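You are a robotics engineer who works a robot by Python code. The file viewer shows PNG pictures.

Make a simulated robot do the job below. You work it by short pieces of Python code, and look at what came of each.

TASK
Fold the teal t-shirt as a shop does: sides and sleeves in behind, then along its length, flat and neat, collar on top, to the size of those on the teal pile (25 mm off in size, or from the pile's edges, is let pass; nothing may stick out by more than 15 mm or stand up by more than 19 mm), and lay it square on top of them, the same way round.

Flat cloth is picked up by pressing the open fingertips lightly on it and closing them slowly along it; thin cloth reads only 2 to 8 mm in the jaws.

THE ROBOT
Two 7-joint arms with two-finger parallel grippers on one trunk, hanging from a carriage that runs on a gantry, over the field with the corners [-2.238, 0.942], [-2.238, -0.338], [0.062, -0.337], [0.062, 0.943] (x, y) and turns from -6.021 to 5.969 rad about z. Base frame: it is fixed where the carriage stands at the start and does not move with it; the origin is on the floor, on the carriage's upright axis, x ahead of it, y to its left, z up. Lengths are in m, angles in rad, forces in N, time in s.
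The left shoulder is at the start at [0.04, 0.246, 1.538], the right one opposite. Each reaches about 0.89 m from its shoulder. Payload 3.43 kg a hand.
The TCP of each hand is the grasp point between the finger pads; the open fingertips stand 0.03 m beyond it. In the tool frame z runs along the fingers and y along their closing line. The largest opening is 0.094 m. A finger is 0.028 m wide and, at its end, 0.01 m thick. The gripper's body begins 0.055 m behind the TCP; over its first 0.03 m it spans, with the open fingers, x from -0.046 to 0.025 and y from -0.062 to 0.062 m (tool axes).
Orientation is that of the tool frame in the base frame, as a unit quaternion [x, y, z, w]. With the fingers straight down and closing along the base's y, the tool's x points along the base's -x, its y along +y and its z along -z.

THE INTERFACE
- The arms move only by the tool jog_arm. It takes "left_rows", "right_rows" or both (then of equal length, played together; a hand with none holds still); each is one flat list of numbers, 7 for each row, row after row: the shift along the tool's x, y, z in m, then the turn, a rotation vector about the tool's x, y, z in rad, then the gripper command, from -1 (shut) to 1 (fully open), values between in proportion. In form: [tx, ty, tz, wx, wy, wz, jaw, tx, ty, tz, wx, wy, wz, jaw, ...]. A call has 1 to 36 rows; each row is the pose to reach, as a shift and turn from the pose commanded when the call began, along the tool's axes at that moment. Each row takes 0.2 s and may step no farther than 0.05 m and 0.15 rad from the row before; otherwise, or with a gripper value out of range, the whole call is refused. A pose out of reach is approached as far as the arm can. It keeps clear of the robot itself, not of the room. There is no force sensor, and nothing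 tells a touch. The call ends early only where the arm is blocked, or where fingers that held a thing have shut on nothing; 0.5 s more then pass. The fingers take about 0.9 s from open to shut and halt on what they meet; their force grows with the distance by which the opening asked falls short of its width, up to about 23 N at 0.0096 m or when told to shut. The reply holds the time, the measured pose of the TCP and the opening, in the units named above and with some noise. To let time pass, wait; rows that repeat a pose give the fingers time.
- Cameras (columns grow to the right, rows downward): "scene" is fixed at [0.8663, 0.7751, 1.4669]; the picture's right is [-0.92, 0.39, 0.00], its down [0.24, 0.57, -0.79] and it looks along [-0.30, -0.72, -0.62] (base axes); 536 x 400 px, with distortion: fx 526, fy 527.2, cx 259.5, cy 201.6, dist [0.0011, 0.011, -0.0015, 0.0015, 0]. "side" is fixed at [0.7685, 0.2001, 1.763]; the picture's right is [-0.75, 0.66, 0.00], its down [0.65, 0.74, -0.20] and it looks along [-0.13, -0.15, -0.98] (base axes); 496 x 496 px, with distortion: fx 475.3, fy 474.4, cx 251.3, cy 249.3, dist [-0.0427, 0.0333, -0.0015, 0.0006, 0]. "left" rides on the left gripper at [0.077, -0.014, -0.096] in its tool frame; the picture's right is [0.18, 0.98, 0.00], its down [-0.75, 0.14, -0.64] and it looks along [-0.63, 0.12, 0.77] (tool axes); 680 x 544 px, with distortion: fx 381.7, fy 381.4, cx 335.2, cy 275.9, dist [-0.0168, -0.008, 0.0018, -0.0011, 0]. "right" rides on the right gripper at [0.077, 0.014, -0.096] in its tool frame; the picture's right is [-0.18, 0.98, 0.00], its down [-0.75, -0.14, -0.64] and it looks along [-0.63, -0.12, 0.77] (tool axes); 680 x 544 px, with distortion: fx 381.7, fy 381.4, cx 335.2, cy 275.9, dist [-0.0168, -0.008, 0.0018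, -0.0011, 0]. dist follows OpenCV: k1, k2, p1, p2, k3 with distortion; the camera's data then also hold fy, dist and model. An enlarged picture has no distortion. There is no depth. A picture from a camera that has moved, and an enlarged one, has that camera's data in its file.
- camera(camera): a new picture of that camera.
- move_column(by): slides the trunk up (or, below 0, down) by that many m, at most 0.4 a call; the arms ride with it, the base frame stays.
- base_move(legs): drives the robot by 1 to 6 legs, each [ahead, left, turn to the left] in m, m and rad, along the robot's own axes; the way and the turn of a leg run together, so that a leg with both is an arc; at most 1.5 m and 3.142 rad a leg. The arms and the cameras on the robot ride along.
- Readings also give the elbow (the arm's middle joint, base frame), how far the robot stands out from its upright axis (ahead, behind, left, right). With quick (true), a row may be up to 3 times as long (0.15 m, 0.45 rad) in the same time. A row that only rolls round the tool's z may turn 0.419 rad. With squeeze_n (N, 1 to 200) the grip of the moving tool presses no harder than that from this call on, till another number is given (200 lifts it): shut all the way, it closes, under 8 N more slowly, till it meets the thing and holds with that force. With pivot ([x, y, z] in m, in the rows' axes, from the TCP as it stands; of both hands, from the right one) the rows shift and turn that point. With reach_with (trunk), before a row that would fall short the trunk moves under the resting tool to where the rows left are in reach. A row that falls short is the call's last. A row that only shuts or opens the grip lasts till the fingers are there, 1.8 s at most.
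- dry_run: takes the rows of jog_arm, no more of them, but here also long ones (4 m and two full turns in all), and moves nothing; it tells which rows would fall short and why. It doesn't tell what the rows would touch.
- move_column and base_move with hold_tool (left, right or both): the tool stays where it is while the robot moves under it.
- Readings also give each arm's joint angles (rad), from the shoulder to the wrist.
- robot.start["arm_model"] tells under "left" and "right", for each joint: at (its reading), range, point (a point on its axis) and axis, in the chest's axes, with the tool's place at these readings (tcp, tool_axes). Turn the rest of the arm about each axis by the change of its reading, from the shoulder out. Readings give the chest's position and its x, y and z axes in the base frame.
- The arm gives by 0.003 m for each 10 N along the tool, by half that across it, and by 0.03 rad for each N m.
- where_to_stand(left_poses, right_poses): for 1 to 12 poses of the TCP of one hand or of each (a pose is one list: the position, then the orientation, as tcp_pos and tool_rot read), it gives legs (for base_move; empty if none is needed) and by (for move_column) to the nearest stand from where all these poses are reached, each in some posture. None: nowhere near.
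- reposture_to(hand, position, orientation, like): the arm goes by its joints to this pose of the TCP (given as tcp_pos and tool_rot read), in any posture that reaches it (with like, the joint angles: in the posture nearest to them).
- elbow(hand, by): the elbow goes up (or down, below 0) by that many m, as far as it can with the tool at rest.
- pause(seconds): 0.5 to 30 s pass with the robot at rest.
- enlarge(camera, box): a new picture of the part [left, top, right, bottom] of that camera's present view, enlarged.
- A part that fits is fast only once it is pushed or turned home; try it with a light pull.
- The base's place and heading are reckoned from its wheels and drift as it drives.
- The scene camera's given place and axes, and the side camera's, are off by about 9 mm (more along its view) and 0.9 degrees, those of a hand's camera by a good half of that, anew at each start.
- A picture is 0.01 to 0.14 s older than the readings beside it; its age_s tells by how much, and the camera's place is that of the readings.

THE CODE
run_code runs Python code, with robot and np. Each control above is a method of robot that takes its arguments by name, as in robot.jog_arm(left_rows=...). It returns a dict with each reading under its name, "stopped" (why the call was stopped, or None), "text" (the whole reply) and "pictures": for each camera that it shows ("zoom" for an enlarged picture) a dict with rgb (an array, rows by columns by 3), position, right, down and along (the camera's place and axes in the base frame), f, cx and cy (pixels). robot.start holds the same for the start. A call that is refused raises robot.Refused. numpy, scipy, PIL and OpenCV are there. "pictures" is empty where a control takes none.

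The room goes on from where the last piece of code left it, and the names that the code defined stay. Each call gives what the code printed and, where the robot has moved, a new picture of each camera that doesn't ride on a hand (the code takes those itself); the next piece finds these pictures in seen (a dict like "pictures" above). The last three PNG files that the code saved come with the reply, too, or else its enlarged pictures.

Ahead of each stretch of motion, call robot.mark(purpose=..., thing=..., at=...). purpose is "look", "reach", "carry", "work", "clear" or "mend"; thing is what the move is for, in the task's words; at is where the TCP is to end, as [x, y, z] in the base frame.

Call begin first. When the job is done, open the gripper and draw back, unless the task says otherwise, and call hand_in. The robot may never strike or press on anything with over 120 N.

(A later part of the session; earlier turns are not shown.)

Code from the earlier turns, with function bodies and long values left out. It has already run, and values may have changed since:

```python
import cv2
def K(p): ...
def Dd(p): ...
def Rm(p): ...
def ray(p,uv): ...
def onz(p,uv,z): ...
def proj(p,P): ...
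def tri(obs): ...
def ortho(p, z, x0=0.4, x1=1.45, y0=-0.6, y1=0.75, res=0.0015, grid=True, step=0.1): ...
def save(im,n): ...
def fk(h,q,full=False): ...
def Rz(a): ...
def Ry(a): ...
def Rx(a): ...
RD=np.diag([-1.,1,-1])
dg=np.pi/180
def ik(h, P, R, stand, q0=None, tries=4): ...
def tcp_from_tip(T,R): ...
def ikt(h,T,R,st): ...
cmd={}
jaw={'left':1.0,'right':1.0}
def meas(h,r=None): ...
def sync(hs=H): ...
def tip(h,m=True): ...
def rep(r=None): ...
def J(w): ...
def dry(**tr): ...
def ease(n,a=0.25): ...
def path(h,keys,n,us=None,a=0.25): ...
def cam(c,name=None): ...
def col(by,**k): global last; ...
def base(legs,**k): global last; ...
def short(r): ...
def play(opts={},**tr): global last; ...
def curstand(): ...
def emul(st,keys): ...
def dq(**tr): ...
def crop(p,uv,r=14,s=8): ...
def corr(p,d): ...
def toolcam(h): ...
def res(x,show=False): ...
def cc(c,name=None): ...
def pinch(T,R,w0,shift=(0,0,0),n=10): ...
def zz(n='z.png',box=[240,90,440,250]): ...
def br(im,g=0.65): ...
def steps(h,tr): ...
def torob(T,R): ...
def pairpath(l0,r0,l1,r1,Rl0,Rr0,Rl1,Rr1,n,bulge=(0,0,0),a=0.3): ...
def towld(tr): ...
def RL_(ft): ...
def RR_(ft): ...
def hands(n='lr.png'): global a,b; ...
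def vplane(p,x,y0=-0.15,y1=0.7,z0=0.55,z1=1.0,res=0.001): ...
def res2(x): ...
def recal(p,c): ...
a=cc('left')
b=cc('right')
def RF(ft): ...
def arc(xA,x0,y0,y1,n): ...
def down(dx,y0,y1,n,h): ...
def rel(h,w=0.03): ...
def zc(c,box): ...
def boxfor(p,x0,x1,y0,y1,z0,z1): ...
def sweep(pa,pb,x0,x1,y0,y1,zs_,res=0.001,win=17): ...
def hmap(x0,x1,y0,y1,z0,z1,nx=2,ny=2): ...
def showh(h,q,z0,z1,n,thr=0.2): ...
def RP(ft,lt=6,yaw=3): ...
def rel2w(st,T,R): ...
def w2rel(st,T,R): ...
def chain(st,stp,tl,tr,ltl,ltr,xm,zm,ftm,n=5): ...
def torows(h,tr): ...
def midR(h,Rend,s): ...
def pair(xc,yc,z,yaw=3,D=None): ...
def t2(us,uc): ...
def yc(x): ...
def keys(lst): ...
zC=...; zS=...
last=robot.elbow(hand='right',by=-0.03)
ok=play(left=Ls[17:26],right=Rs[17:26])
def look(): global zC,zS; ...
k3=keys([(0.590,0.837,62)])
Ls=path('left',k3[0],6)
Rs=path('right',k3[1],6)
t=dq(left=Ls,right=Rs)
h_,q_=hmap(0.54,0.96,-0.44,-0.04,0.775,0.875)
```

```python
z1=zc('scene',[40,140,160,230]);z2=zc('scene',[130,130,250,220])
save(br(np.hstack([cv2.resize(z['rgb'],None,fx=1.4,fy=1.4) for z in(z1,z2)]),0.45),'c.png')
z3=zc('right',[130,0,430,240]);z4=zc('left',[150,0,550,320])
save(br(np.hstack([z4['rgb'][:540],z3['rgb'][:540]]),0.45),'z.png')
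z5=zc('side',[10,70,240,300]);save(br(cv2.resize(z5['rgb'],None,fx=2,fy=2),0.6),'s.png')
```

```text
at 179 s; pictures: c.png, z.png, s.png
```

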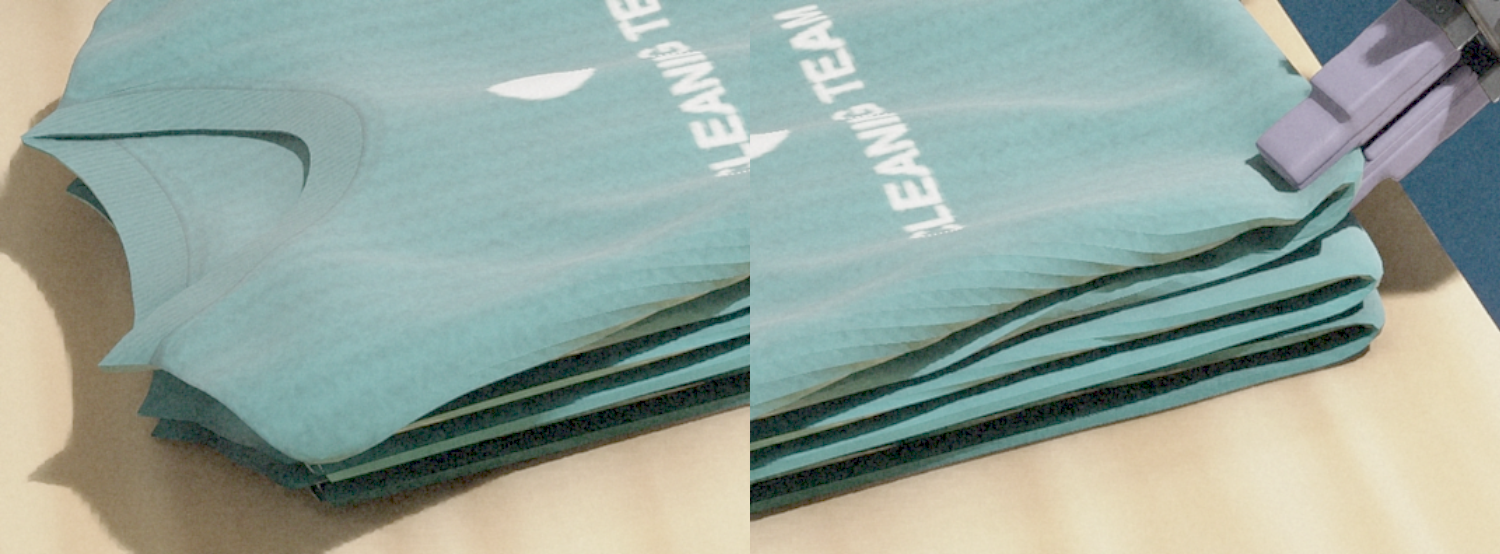

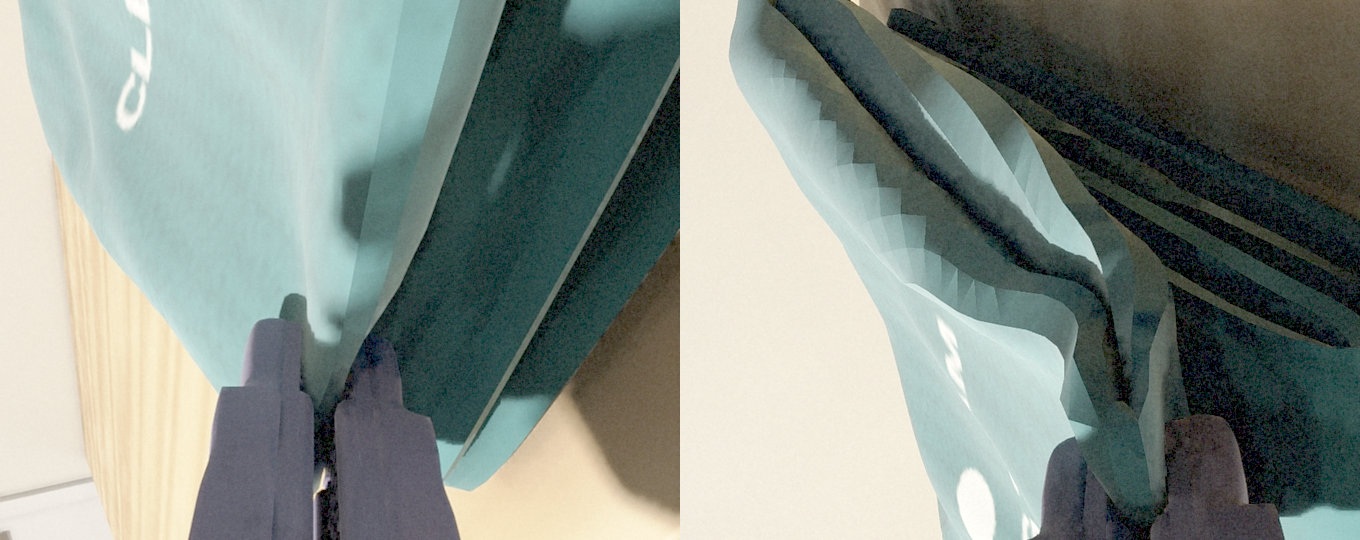

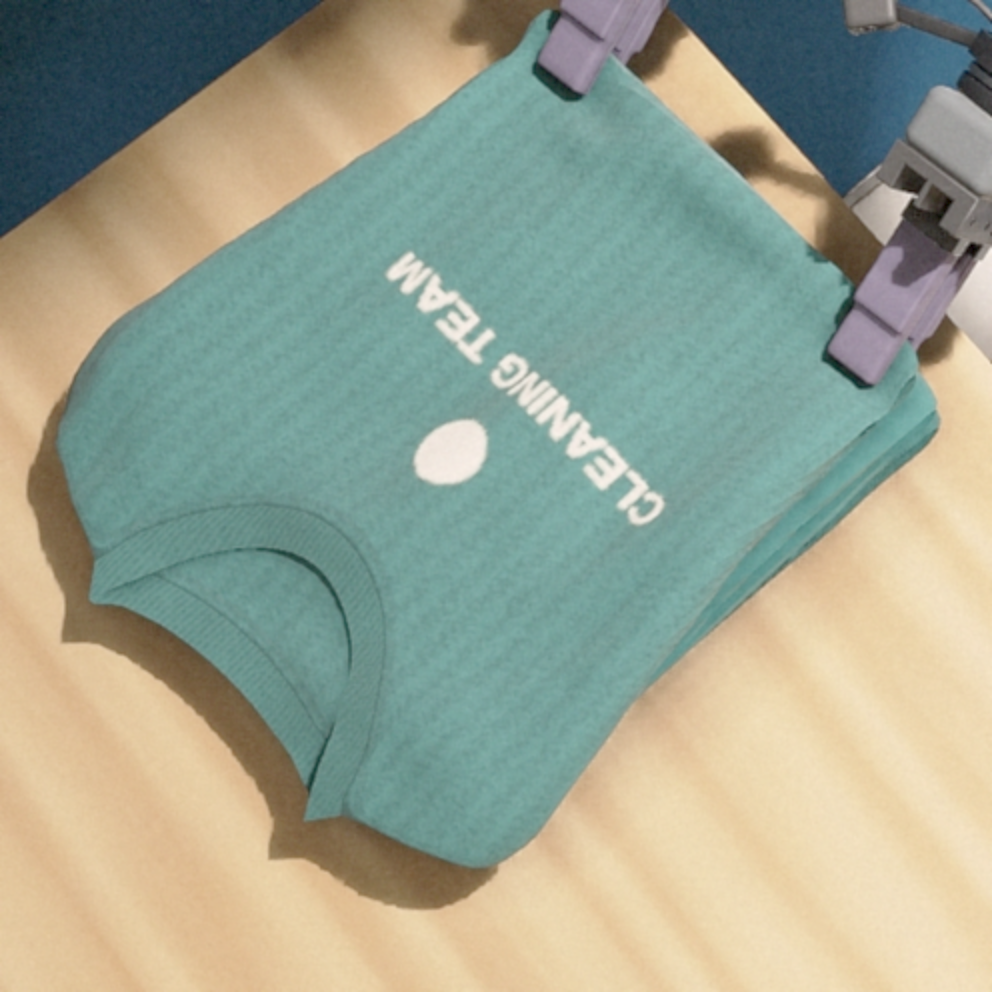

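```python
def RQ(h,ft,inw=0,roll=0,yaw=3):
    sg=-1 if h=='left' else 1
    return Rz(yaw*dg)@Rx(sg*roll*dg)@Ry(-ft*dg)@Rz(90*dg)@Ry(-sg*inw*dg)@RD
print(RQ('left',0,10)[:,2],RQ('left',0,0,10)[:,2],RQ('right',0,10)[:,2])
def pk(x,z,ft,inw,roll,D):
    l,r=pair(x,yc(x),z,3,D);return (l,RQ('left',ft,inw,roll),-1),(r,RQ('right',ft,inw,roll),-1)
for inw in (0,3,6):
    seq=[pk(0.595,0.839,62,inw,0,0.157),pk(0.68,0.93,55,inw+4,0,0.157),pk(0.78,1.10,35,inw+8,0,0.157),pk(0.74,1.17,25,inw+12,0,0.157),pk(0.89,1.14,54,inw+6,8,0.157),pk(0.76,0.99,56,inw+8,4,0.157),pk(0.592,0.838,62,inw+8,0,0.157)]
    print(inw,dq(left=[s[0] for s in seq],right=[s[1] for s in seq]))
```

```text
[ 0.00908804 -0.1734102  -0.98480775] [ 0.00908804 -0.1734102  -0.98480775] [-0.00908804  0.1734102  -0.98480775]
0 every row is in reach
3 every row is in reach
6 every row is in reach
at 179 s; pictures: scene, side
```

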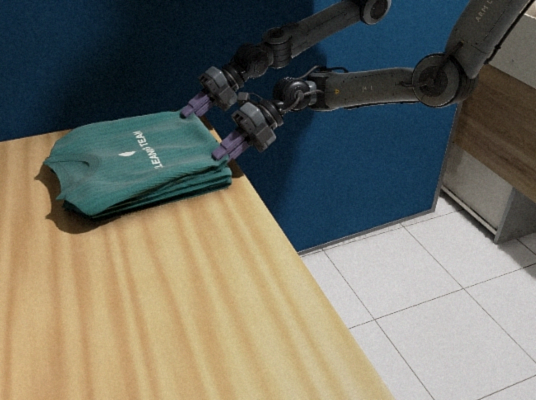

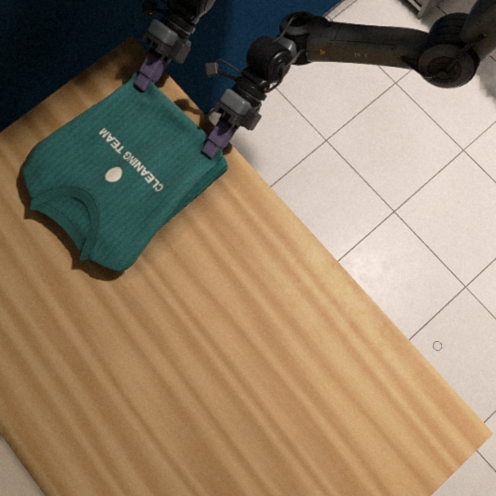

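```python
robot.mark(purpose='mend',thing='regrip the fold of the teal t-shirt farther in',at=[0.567,-0.177,0.854])
play(left=path('left',[(tip('left',False)+[0,0,0.005],cmd['left'][1],-1)],1),right=path('right',[(tip('right',False)+[0,0,0.005],cmd['right'][1],-1)],1))
kl,kr=pk(0.596,0.839,62,0,0,0.157)
def slide(h,k):
    T=tip(h,False);R=cmd[h][1];jaw[h]=J(0.026)
    return [(T,R,J(0.026))]+path(h,[(k[0],k[1],J(0.026))],5)
play(left=slide('left',kl));rep()
z4=zc('left',[150,0,550,320]);z2=zc('scene',[150,90,290,195])
save(br(np.hstack([z4['rgb'][:540],cv2.resize(z2['rgb'],(720,540))]),0.45),'z.png')
```

```text
t 181.4 stopped None base [0.0561, -0.1347, -0.004] chest [0.056, -0.1392, 1.3599] out [0.55, 0.09, 0.31, 0.37]
  left tip [ 0.5919 -0.176   0.8384] err [-0.   0.5 -0.7] rot err [ 0.004 -0.003  0.001] w 0.0256 q [0.255, -0.056, -1.162, 1.161, 0.995, -0.559, 1.939] el [0.194, 0.059, 1.037]
  right tip [ 0.5971 -0.3612  0.8412] err [ 1.5 -0.4 -0.9] rot err [-0.005 -0.003 -0.003] w 0.0072 q [-0.209, 0.183, -0.108, 1.656, -0.113, -0.326, -1.356] el [0.056, -0.444, 1.027]
at 182 s; pictures: scene, side, z.png
```

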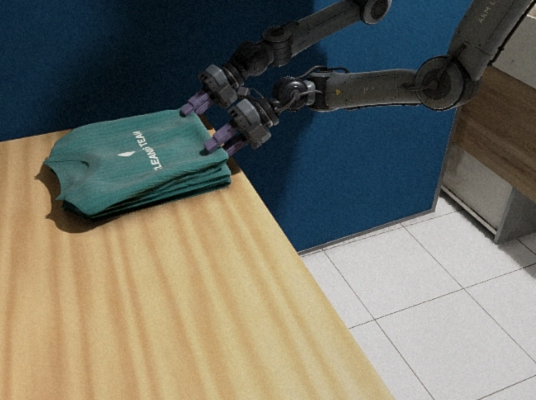

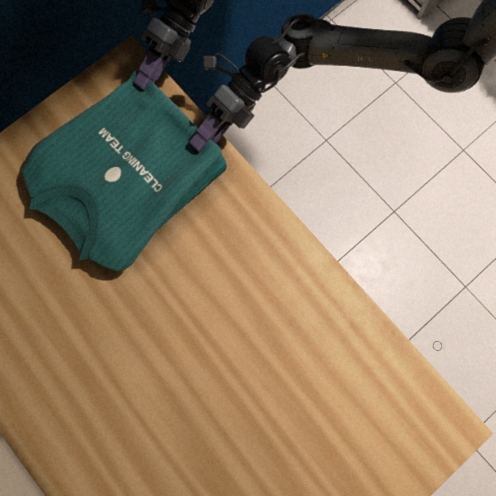

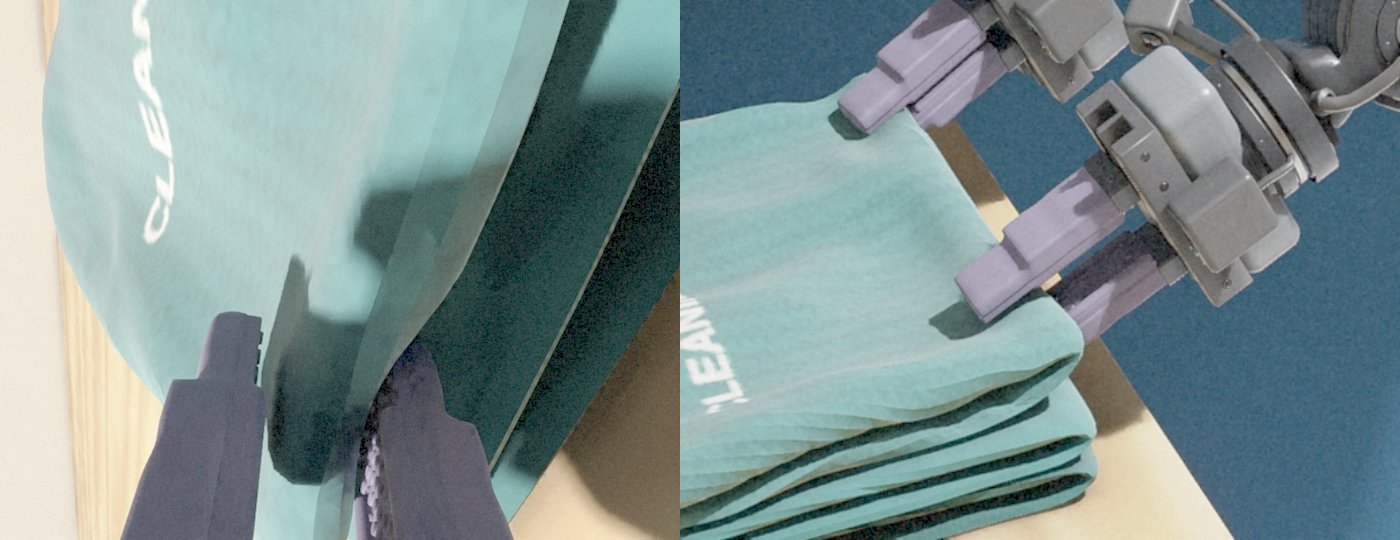

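```python
play(left=[(tip('left',False),cmd['left'][1],-1)]);print(last['left_grip_width'])
robot.mark(purpose='mend',thing='regrip the fold of the teal t-shirt farther in',at=[0.574,-0.335,0.853])
play(right=slide('right',kr))
play(right=[(tip('right',False),cmd['right'][1],-1)]);rep()
z4=zc('right',[130,0,530,320]);z2=zc('scene',[150,90,290,195])
save(br(np.hstack([z4['rgb'][:540],cv2.resize(z2['rgb'],(720,540))]),0.45),'z.png')
zS=zc('side',[0,40,260,300]);save(br(ortho(zS,0.845,0.50,0.98,-0.46,-0.02,0.0006,step=0.05),0.55),'o1.png')
```

```text
0.0079
t 185.4 stopped None base [0.0561, -0.1346, -0.004] chest [0.0563, -0.1392, 1.36] out [0.55, 0.09, 0.31, 0.32]
  left tip [ 0.5924 -0.1763  0.8376] err [ 0.5  0.2 -1.5] rot err [ 0.004 -0.003  0.001] w 0.0079 q [0.269, -0.051, -1.187, 1.154, 1.0, -0.574, 1.962] el [0.197, 0.061, 1.038]
  right tip [ 0.6022 -0.3337  0.8382] err [ 2.  -0.2 -0.9] rot err [-0.002 -0.002 -0.002] w 0.0072 q [-0.195, 0.07, -0.197, 1.635, 0.131, -0.351, -1.518] el [0.06, -0.403, 1.022]
at 186 s; pictures: scene, side, z.png, o1.png
```

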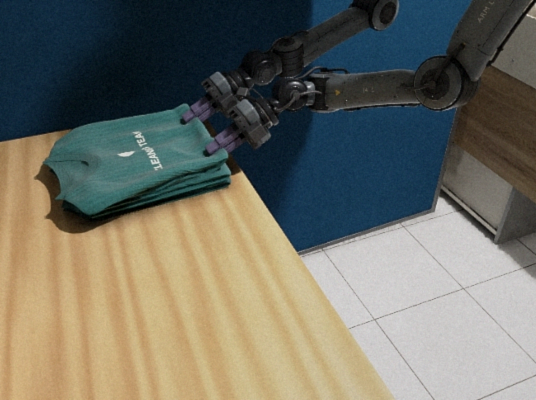

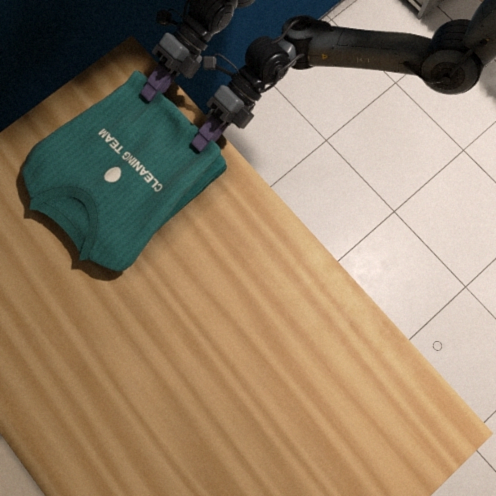

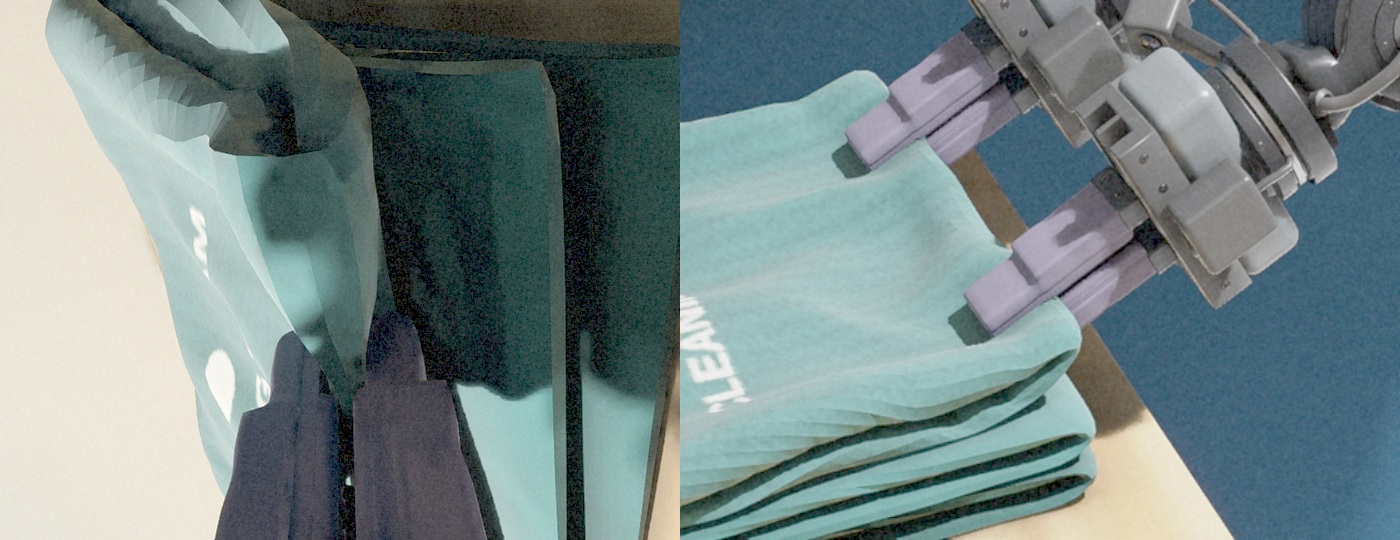

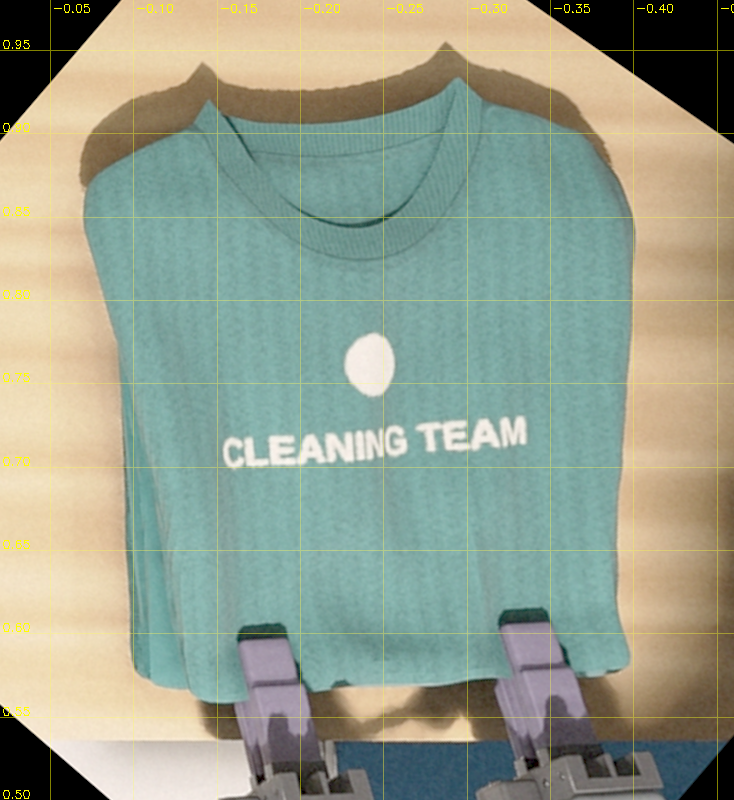

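```python
robot.mark(purpose='mend',thing='re-hang the teal t-shirt to close its side folds',at=[0.78,-0.325,1.20])
seq=[pk(0.675,0.925,55,1,0,0.158),pk(0.775,1.045,43,4,0,0.159),pk(0.81,1.13,36,6,0,0.159),pk(0.795,1.18,32,7,0,0.159)]
Ls=path('left',[s[0] for s in seq],26,a=0.2);Rs=path('right',[s[1] for s in seq],26,a=0.2)
t=dq(left=Ls,right=Rs);print(t)
def hang():
    global zS,zC,a,b
    zS=zc('side',[0,20,260,280]);zC=zc('scene',[10,0,290,240])
    save(br(cv2.resize(zS['rgb'],None,fx=2,fy=2),0.5),'s.png');save(br(cv2.resize(zC['rgb'],None,fx=2,fy=2),0.5),'c.png');hands()
if t.startswith('every'):
    ok=play(left=Ls[:14],right=Rs[:14]);rep()
    if ok and last['stands out'][3]<0.40:
        play(left=Ls[14:],right=Rs[14:]);rep()
    hang()
```

```text
every row is in reach
t 189.1 stopped None base [0.0562, -0.1346, -0.004] chest [0.056, -0.1393, 1.3601] out [0.71, 0.09, 0.31, 0.3]
  left tip [ 0.7459 -0.1671  1.0075] err [-0.2 -0.4 -0.9] rot err [ 0.001  0.002 -0.   ] w 0.0079 q [0.597, -0.143, -0.724, 1.258, 0.559, -1.119, 1.794] el [0.303, 0.038, 1.098]
  right tip [ 0.7555 -0.3255  1.0086] err [ 0.9 -0.1 -0. ] rot err [-0.003 -0.006 -0.002] w 0.0072 q [0.38, -0.019, -0.068, 1.562, -0.103, -1.122, -1.461] el [0.25, -0.377, 1.057]
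t 192.0 stopped None base [0.0561, -0.1346, -0.004] chest [0.0561, -0.1392, 1.3602] out [0.76, 0.09, 0.32, 0.31]
  left tip [ 0.7904 -0.1645  1.1791] err [-0.5 -0.5 -0.9] rot err [-0.002  0.     0.004] w 0.0076 q [1.002, -0.304, -0.384, 1.07, 0.414, -1.546, 1.681] el [0.381, -0.006, 1.212]
  right tip [ 0.8    -0.3233  1.1801] err [ 0.7 -0.3  0. ] rot err [-0.004 -0.006 -0.008] w 0.0072 q [0.897, -0.131, 0.12, 1.321, -0.223, -1.66, -1.461] el [0.378, -0.346, 1.175]
at 194 s; pictures: scene, side, s.png, c.png, lr.png
```

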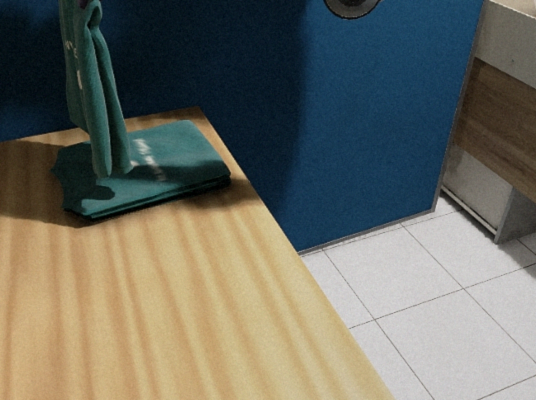

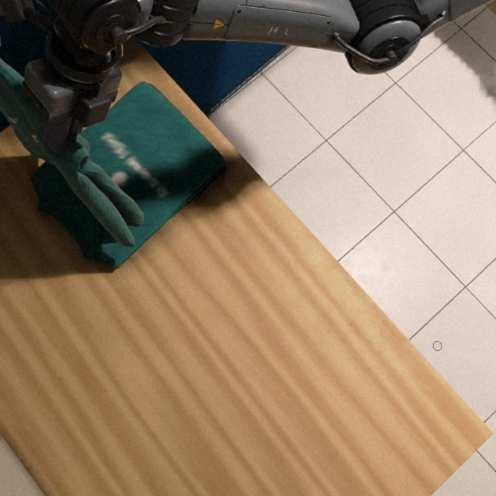

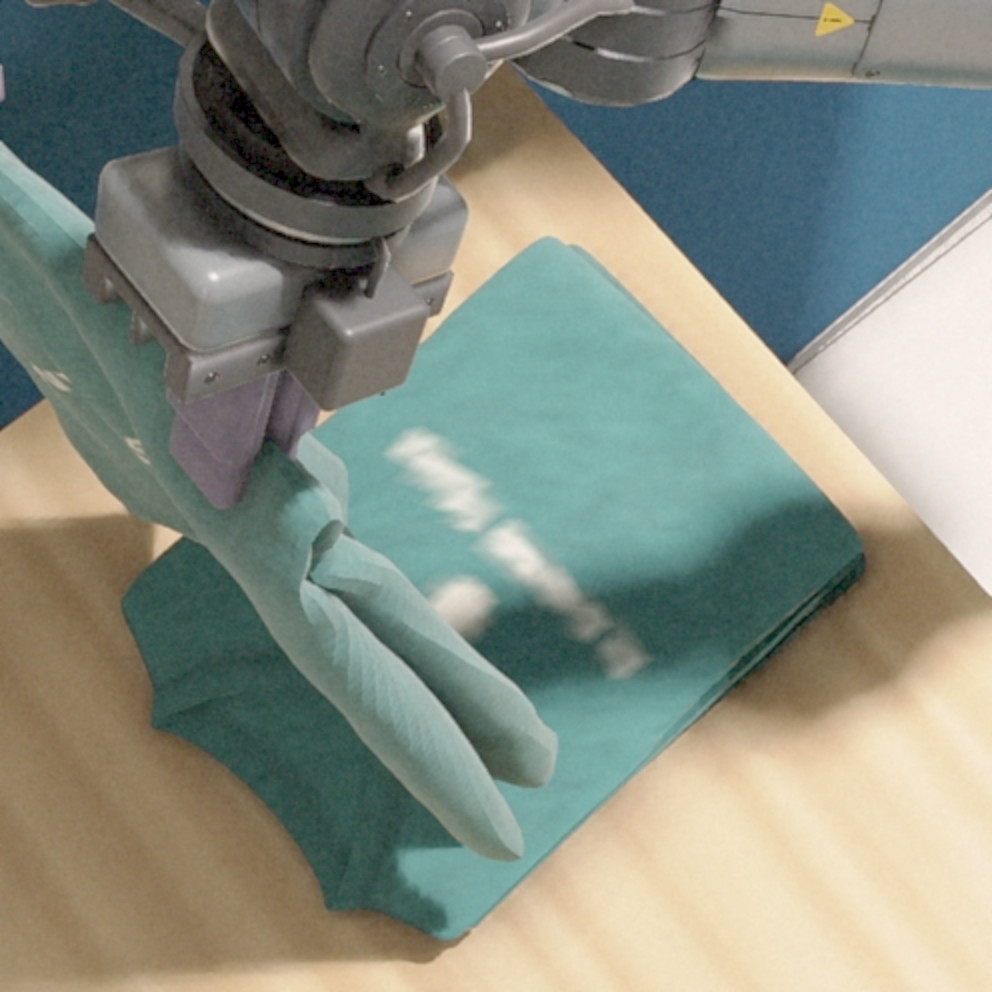

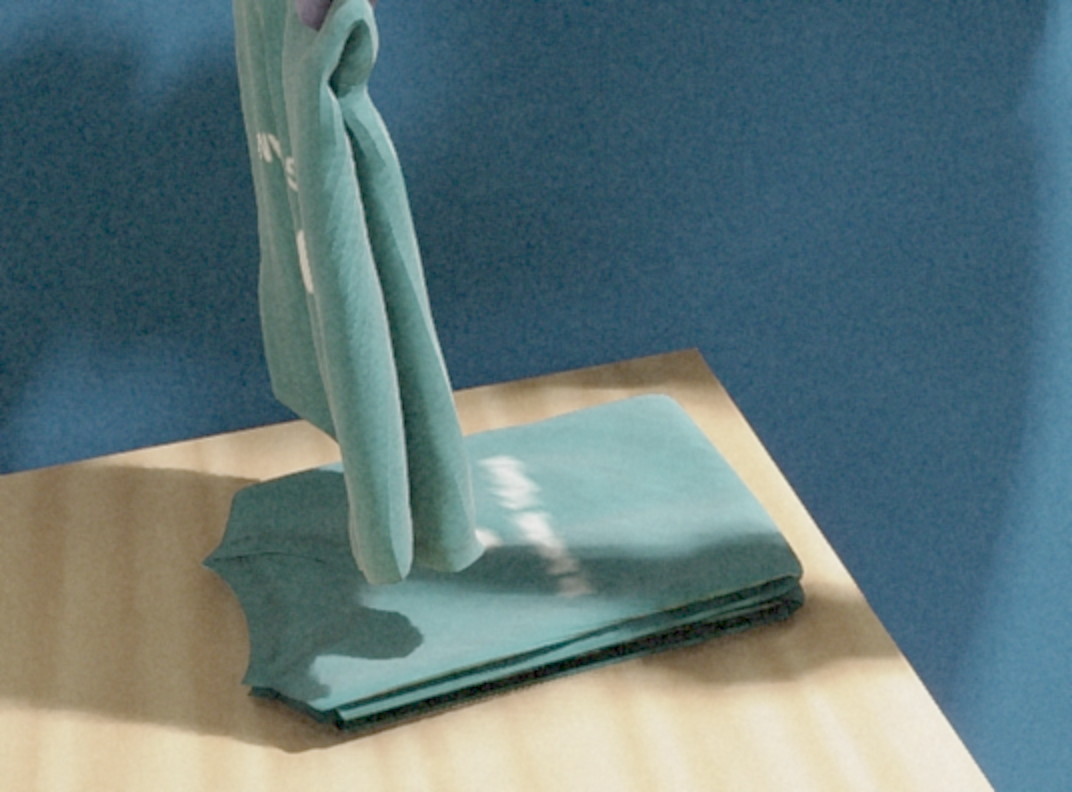

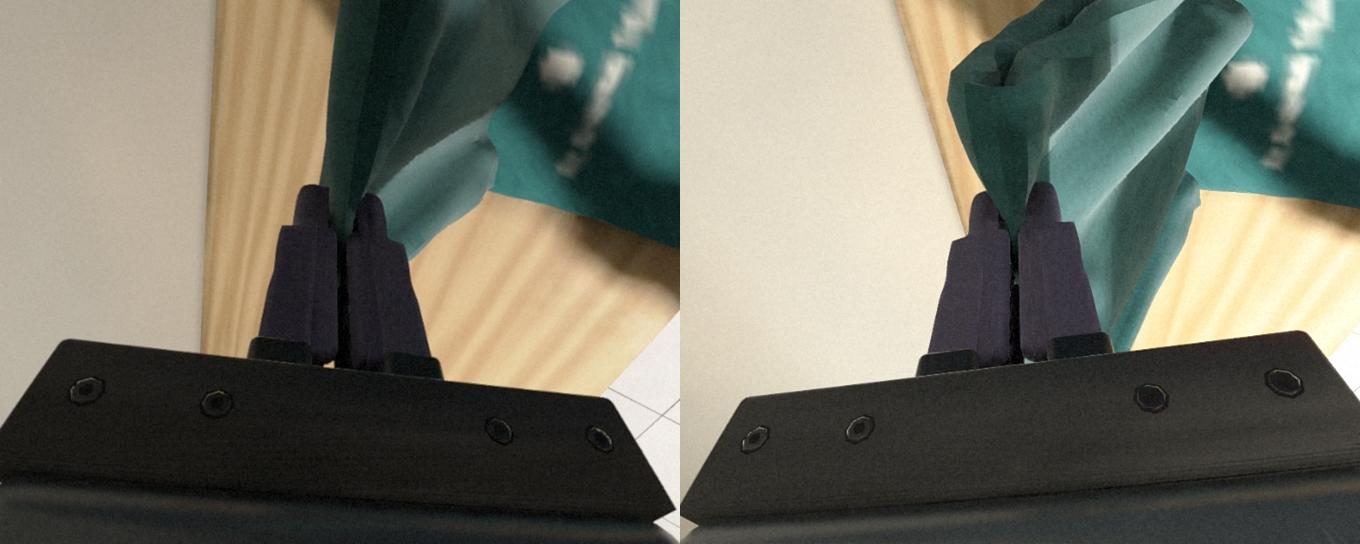

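```python
def t2(us,uc): 
    X,e=tri([(zS,np.array(us)/2-0.25),(zC,np.array(uc)/2-0.25)]);return X.round(4),np.round(e,4)
print('collar tube',t2((519,857),(404,579)))
print('hem tube',t2((542,785),(462,569)))
print('shoulder R',t2((118,497),(275,394)), t2((130,508),(275,394)))
for n,uv in (('hemR',(560,5)),('hemR2',(571,20)),('hemL',(518,182))): print(n,onz(b,[uv],0.885).round(3))
print('L cam hemL',onz(a,[(497,152),(493,190),(490,125)],0.885).round(3))
# shadows
S=cc('side');save(br(ortho(S,0.78,0.55,1.15,-0.5,0.1,0.0008,step=0.05),0.55),'o1.png')
z=zc('right',[280,0,620,272]);z2=zc('left',[280,0,620,272]);save(br(np.hstack([z2['rgb'],z['rgb']]),0.5),'z.png')
```

```text
collar tube (array([ 0.8144, -0.0801,  0.8986]), array([0.0001, 0.0001]))
hem tube (array([ 0.7815, -0.1078,  0.8791]), array([0.0021, 0.0021]))
shoulder R (array([ 0.8566, -0.3798,  0.8722]), array([0.0001, 0.0001])) (array([ 0.8558, -0.3667,  0.8787]), array([0.0009, 0.0009]))
hemR [[ 0.772 -0.317  0.885]]
hemR2 [[ 0.762 -0.307  0.885]]
hemL [[ 0.772 -0.153  0.885]]
L cam hemL [[ 0.774 -0.156  0.885]
 [ 0.762 -0.121  0.885]
 [ 0.791 -0.177  0.885]]
at 194 s; pictures: o1.png, z.png
```

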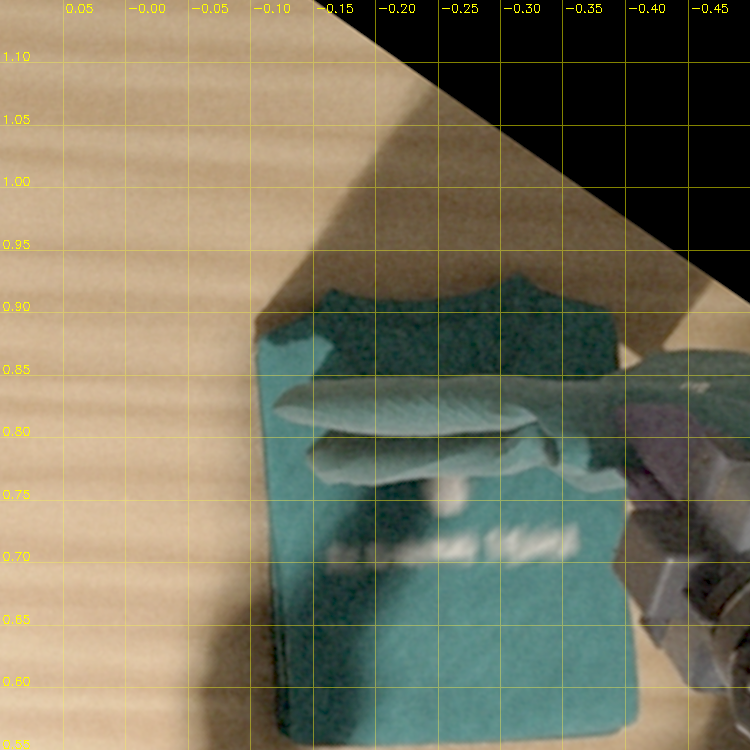

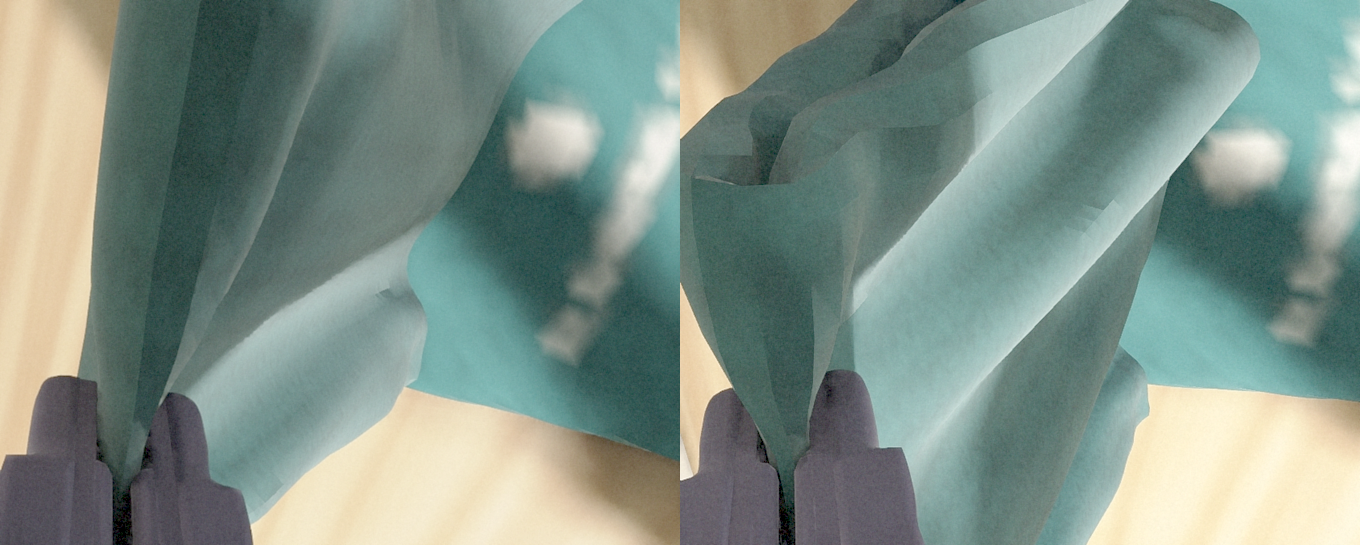

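```python
def RX(tilt_y=0,fwd=10):
    # closing along y, camera on the far side; tilt_y>0: fingers point to +y; fwd>0: fingers point to +x
    return Rx(tilt_y*dg)@Ry(-fwd*dg)@Rz(180*dg)@RD
print(RX(20,0)[:,2],RX(0,10)[:,2],RX(0,0)[:,0])
def xy_pair(y,z,xn=0.60,xf=0.759): return np.array([xn,y,z]),np.array([xf,y,z])
cs=curstand()
def lay_chain(hd,ya,za,yb,zb,fwd,ty,n=6):
    sta=(0.056,ya,hd*dg,za);stb=(0.056,yb,hd*dg,zb)
    l0,Rl0=w2rel(cs,tip('left'),meas('left')[1]);r0,Rr0=w2rel(cs,tip('right'),meas('right')[1])
    l,r=xy_pair(-0.04,1.18);l1,Rl1=w2rel(sta,l,RX(0,fwd));r1,Rr1=w2rel(sta,r,RX(0,fwd))
    A,B=pairpath(l0,r0,l1,r1,Rl0,Rr0,Rl1,Rr1,n);kl,kr=towld(A),towld(B)
    for st,y,z,t in ((sta,-0.04,1.11,0),(sta,0.09,0.99,ty/3),(stb,0.09,0.99,ty/3),(stb,0.19,0.89,ty*0.7),(stb,0.28,0.805,ty)):
        l,r=xy_pair(y,z);kl+=emul(st,[(l,RX(t,fwd))]);kr+=emul(st,[(r,RX(t,fwd))])
    return kl,kr
for hd,ya,za,yb,zb,fwd,ty in ((20,-0.03,1.5,0.17,1.28,10,-20),(20,-0.03,1.5,0.17,1.28,15,0),(15,0.0,1.5,0.2,1.28,15,-15),(25,-0.07,1.52,0.13,1.30,15,-15),(15,0.0,1.45,0.2,1.25,20,-15)):
    kl,kr=lay_chain(hd,ya,za,yb,zb,fwd,ty);t=dq(left=kl,right=kr)
    print(hd,ya,za,yb,zb,fwd,ty,' | '.join(s[:150] for s in t.split('\n')))
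```

```text
[ 0.          0.34202014 -0.93969262] [ 0.17364818  0.         -0.98480775] [ 1.0000000e+00 -1.2246468e-16  0.0000000e+00]
20 -0.03 1.5 0.17 1.28 10 -20 left hand would fall short: row 4, 5, 6, 7, 8, 9, 10, 11 (row 4: the arm would meet the robot's body; short by 0.012 m and 0.052 rad; another posture  | right hand would fall short: row 8, 11 (row 8: the arm would meet the other arm; short by 0.083 m and 0.052 rad; the last pose is in reach with the tr
20 -0.03 1.5 0.17 1.28 15 0 left hand would fall short: row 5, 6, 7, 8, 9, 10 (row 5: the arm would meet the robot's body; short by 0.062 m and 0.244 rad; another posture of the  | right hand would fall short: row 7, 8 (row 7: the arm would meet the other arm; short by 0.071 m and 0.017 rad; another posture of the arm reaches the
15 0.0 1.5 0.2 1.28 15 -15 left hand would fall short: row 5, 6, 7, 9, 10 (row 5: the arm would meet the robot's body; short by 0.037 m and 0.175 rad; another posture of the arm | right hand would fall short: row 6, 7, 8, 11 (row 6: the arm would meet the other arm; short by 0.012 m and 0.087 rad; the last pose is in reach with 
25 -0.07 1.52 0.13 1.3 15 -15 left hand would fall short: row 4, 5, 6, 7, 8, 9, 10, 11 (row 4: the arm would meet the robot's body; short by 0.03 m and 0.105 rad; another posture o | right hand would fall short: row 8, 11 (row 8: the arm would meet the other arm; short by 0.056 m and 0.017 rad; the last pose is in reach with the tr
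15 0.0 1.45 0.2 1.25 20 -15 left hand would fall short: row 5, 6, 9, 10 (row 5: the arm would meet the other arm; short by 0.013 m and 0.052 rad; another posture of the arm reach | right hand would fall short: row 6 (row 6: the arm would meet the other arm; short by 0.006 m and 0.052 rad; another posture of the arm reaches the la
at 194 s; pictures: scene, side
```

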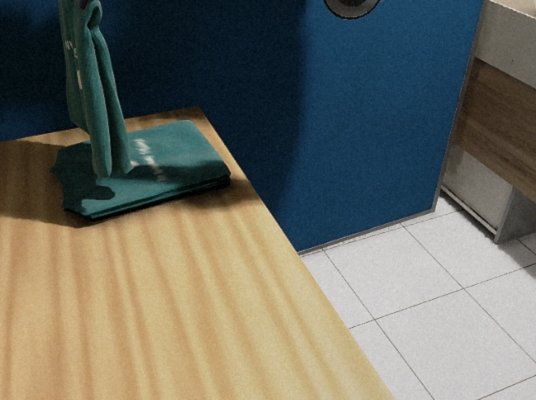

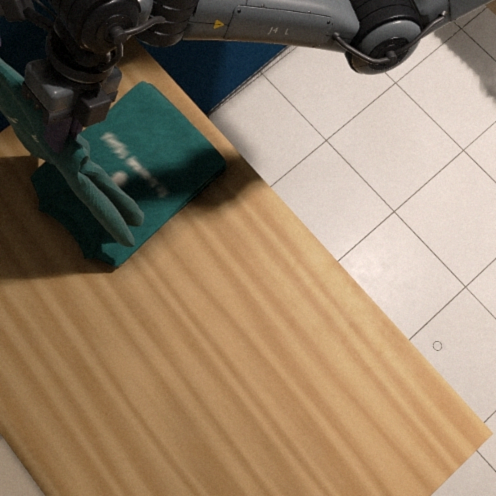

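```python
import re
def lay_chain(sg,hd,offs,zs_,fn,ff,n=5,ty=0):
    # sg=+1: turn +90 (right hand far, lay to +y); sg=-1: turn -90 (left far, lay to -y)
    yaw=np.pi if sg>0 else 0
    Rn=lambda t:Rx(t*dg)@Ry(-fn*dg)@Rz(yaw)@RD;Rf=lambda t:Rx(t*dg)@Ry(-ff*dg)@Rz(yaw)@RD
    st=(0.056,0,sg*hd*dg,0)
    def P(y,z,t):
        nn,f_=(np.array([0.595,y,z]),Rn(t)),(np.array([0.754,y,z]),Rf(t))
        return (nn,f_) if sg>0 else (f_,nn)
    l0,Rl0=w2rel(cs,tip('left'),meas('left')[1]);r0,Rr0=w2rel(cs,tip('right'),meas('right')[1])
    l,r=P(sg*offs[0],zs_[0],0);l1,Rl1=w2rel(st,*l);r1,Rr1=w2rel(st,*r)
    A,B=pairpath(l0,r0,l1,r1,Rl0,Rr0,Rl1,Rr1,n);kl,kr=towld(A),towld(B)
    for i,(y,z) in enumerate(zip(offs[1:],zs_[1:])):
        l,r=P(sg*y,z,-sg*ty*i/2);kl+=emul(st,[l]);kr+=emul(st,[r])
    return kl,kr
def brief(t): return ' | '.join(re.sub(r'would fall short|the arm would |\(1 is at the shoulder\)','',s)[:85] for s in t.split('\n'))
for sg in (1,-1):
  for hd in (15,25):
    for fn,ff in ((25,8),(32,12)):
      for o0 in (0.0,0.06):
        kl,kr=lay_chain(sg,hd,[o0,o0+0.06,o0+0.12],[-0.36,-0.42,-0.48],fn,ff)
        print(sg,hd,fn,ff,o0,brief(dq(left=kl,right=kr)))
```

```text
1 15 25 8 0.0 left hand : row 5, 6, 7 (row 5: meet the robot's body; short by 0.009 m and 0.035 rad | right hand : row 7 (row 7: the arm is stretched; short by 0.019 m and 0.0 rad; the la
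1 15 25 8 0.06 right hand : row 7 (row 7: the arm is stretched; short by 0.068 m and 0.0 rad; no cle
1 15 32 12 0.0 every row is in reach
1 15 32 12 0.06 right hand : row 7 (row 7: the arm is stretched; short by 0.05 m and 0.0 rad; no clea
1 25 25 8 0.0 left hand : row 4, 5, 6, 7 (row 4: meet the robot's body; short by 0.094 m and 0.297 
1 25 25 8 0.06 left hand : row 4, 5, 6, 7 (row 4: meet the robot's body; short by 0.036 m and 0.14 r
1 25 32 12 0.0 left hand : row 4, 5, 6, 7 (row 4: meet the robot's body; short by 0.063 m and 0.209 
1 25 32 12 0.06 left hand : row 4, 5, 6, 7 (row 4: meet the robot's body; short by 0.015 m and 0.052 
-1 15 25 8 0.0 left hand : row 7 (row 7: the arm is stretched; short by 0.018 m and 0.0 rad; the las
-1 15 25 8 0.06 left hand : row 7 (row 7: the arm is stretched; short by 0.068 m and 0.0 rad; the las
-1 15 32 12 0.0 every row is in reach
-1 15 32 12 0.06 left hand : row 7 (row 7: the arm is stretched; short by 0.051 m and 0.0 rad; the las
-1 25 25 8 0.0 right hand : row 4, 5, 6, 7 (row 4: meet the robot's body; short by 0.04 m and 0.087 
-1 25 25 8 0.06 right hand : row 5 (row 5: meet the robot's body; short by 0.05 m and 0.14 rad; anoth
-1 25 32 12 0.0 every row is in reach
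-1 25 32 12 0.06 every row is in reach
at 194 s; pictures: scene, side
```

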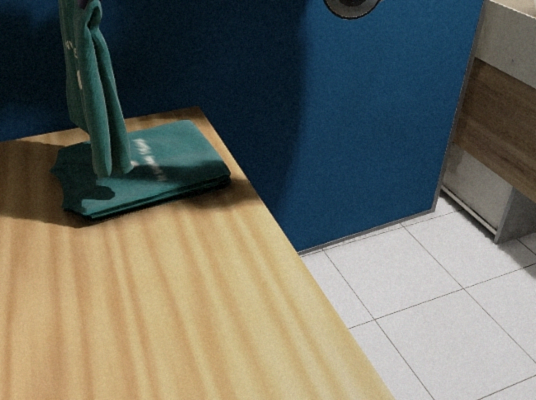

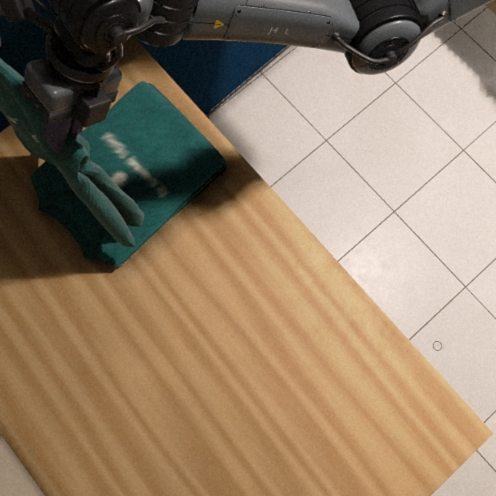

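```python
def pr(xc,yc_,z,ft,inw=0,D=0.159,yaw=0):
    l,r=pair(xc,yc_,z,yaw,D);return (l,RQ('left',ft,inw,0,yaw),-1),(r,RQ('right',ft,inw,0,yaw),-1)
cs=curstand()
k=pr(0.69,cs[1],1.185,35,2)
Ls=path('left',[k[0]],10);Rs=path('right',[k[1]],10)
st=(0.056,0.12,0,1.14);ex=[pr(0.69,0.12,0.965,35,2),pr(0.76,0.12,0.87,24,2),pr(0.82,0.12,0.802,18,2)]
t=dq(left=Ls+emul(st,[e[0] for e in ex]),right=Rs+emul(st,[e[1] for e in ex]));print(t)
if t.startswith('every'):
    robot.mark(purpose='mend',thing='take the teal t-shirt back to the table to reset its sleeves',at=[0.42,0.04,1.21])
    play(left=Ls,right=Rs);rep()
    base([[-0.255,0.26,0.004]]);rep();hands()
```

```text
every row is in reach
t 196.5 stopped None base [0.0561, -0.1347, -0.004] chest [0.056, -0.1393, 1.3605] out [0.65, 0.09, 0.31, 0.31]
  left tip [ 0.6893 -0.0599  1.1837] err [-0.7 -0.  -1.4] rot err [-0.003 -0.001 -0.002] w 0.0076 q [0.728, 0.023, -0.518, 1.754, 0.41, -1.848, 1.695] el [0.343, 0.099, 1.126]
  right tip [ 0.6908 -0.2192  1.1836] err [ 0.7 -0.4 -1.5] rot err [-0.002 -0.003 -0.004] w 0.0072 q [0.677, -0.077, -0.344, 1.758, -0.08, -1.833, -1.145] el [0.3301, -0.35, 1.116]
base None
t 199.2 stopped None base [-0.1988, 0.1238, 0.001] chest [-0.1981, 0.1205, 1.3605] out [0.65, 0.09, 0.32, 0.31]
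  left tip [0.4352 0.2026 1.184 ] err [0. 0. 0.] rot err [0. 0. 0.] w 0.0076 q [0.73, 0.023, -0.518, 1.754, 0.41, -1.848, 1.695] el [0.088, 0.359, 1.126]
  right tip [0.437  0.0438 1.1842] err [0. 0. 0.] rot err [0. 0. 0.] w 0.0072 q [0.679, -0.077, -0.344, 1.758, -0.08, -1.833, -1.145] el [0.077, -0.089, 1.117]
at 200 s; pictures: scene, side, lr.png
```

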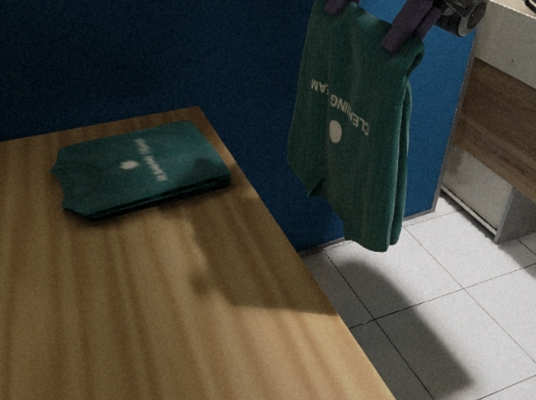

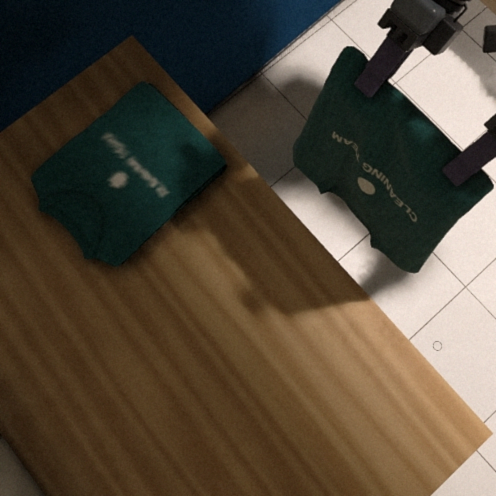

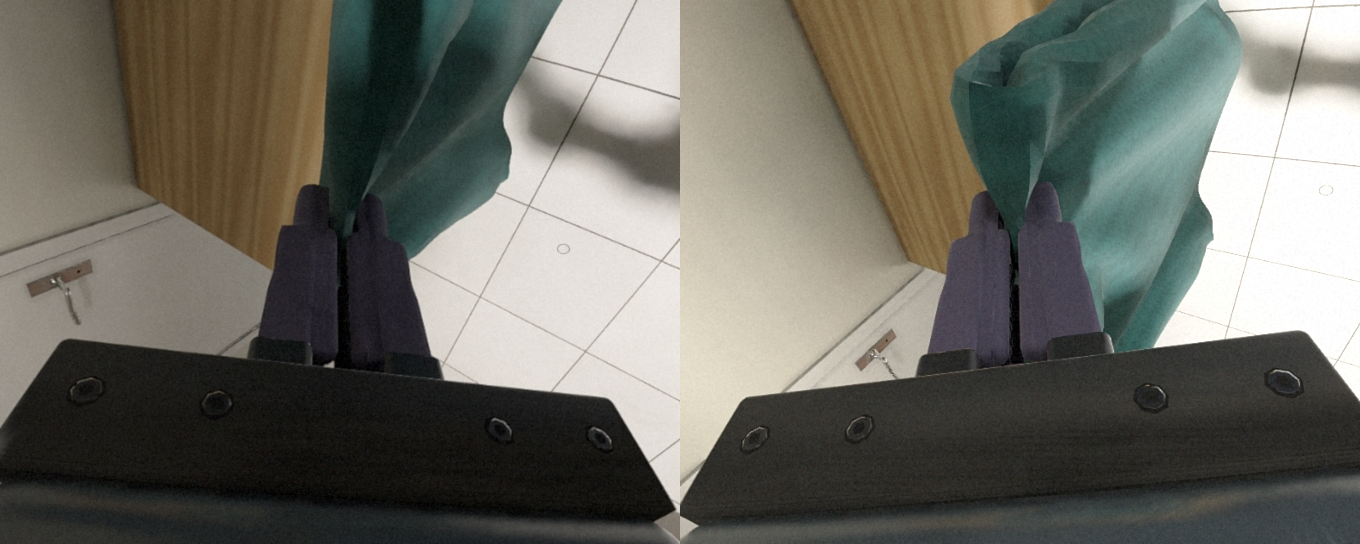

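```python
S=cc('side');C=cc('scene')
save(np.hstack([vplane(C,0.47,-0.1,0.35,0.8,1.25),vplane(S,0.47,-0.1,0.35,0.8,1.25)]),'v.png')
robot.mark(purpose='mend',thing='lay the teal t-shirt collar half down on the table',at=[0.81,0.04,0.83])
col(-0.22);base([[0.255,0,0]]);rep()
Y0=0.122
ex=[pr(0.76,Y0,0.872,25,2),pr(0.80,Y0,0.822,20,2),pr(0.818,Y0,0.806,19,2)]
Ls=path('left',[e[0] for e in ex],14);Rs=path('right',[e[1] for e in ex],14)
t=dq(left=Ls,right=Rs);print(t)
def top(z=0.80,box=(0.42,1.0,-0.1,0.36),n='o1.png',res=0.0007):
    global S,C
    S=cc('side');C=cc('scene')
    p=zc('side',boxfor(S,*box,z,z));save(br(ortho(p,z,*box,res,step=0.05),0.55),n)
    p=zc('scene',boxfor(C,*box,z,z));save(br(cv2.resize(p['rgb'],None,fx=2,fy=2),0.55),'c.png')
if t.startswith('every'):
    play(left=Ls,right=Rs);rep();top()
```

```text
col None
base None
t 206.5 stopped None base [0.0573, 0.1215, 0.0] chest [0.0613, 0.121, 1.1403] out [0.65, 0.09, 0.31, 0.31]
  left tip [0.6951 0.202  0.9655] err [0. 0. 0.] rot err [0. 0. 0.] w 0.0076 q [0.731, 0.023, -0.52, 1.752, 0.412, -1.848, 1.693] el [0.345, 0.359, 0.906]
  right tip [0.6964 0.043  0.966 ] err [0. 0. 0.] rot err [0. 0. 0.] w 0.0072 q [0.679, -0.077, -0.344, 1.758, -0.079, -1.836, -1.147] el [0.333, -0.088, 0.897]
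every row is in reach
t 210.5 stopped None base [0.0571, 0.1215, 0.0] chest [0.0587, 0.121, 1.1403] out [0.78, 0.09, 0.32, 0.31]
  left tip [0.8149 0.2011 0.8042] err [-3.  -0.4 -1.7] rot err [0.    0.002 0.002] w 0.0076 q [1.004, -0.23, -0.152, 0.7, 0.276, -1.388, 1.56] el [0.392, 0.285, 0.99]
  right tip [0.8149 0.0426 0.8046] err [-3.1  0.1 -1.4] rot err [-0.004 -0.001  0.002] w 0.0068 q [0.997, -0.171, -0.188, 0.728, -0.094, -1.401, -1.229] el [0.395, -0.061, 0.986]
at 211 s; pictures: scene, side, v.png, o1.png, c.png
```

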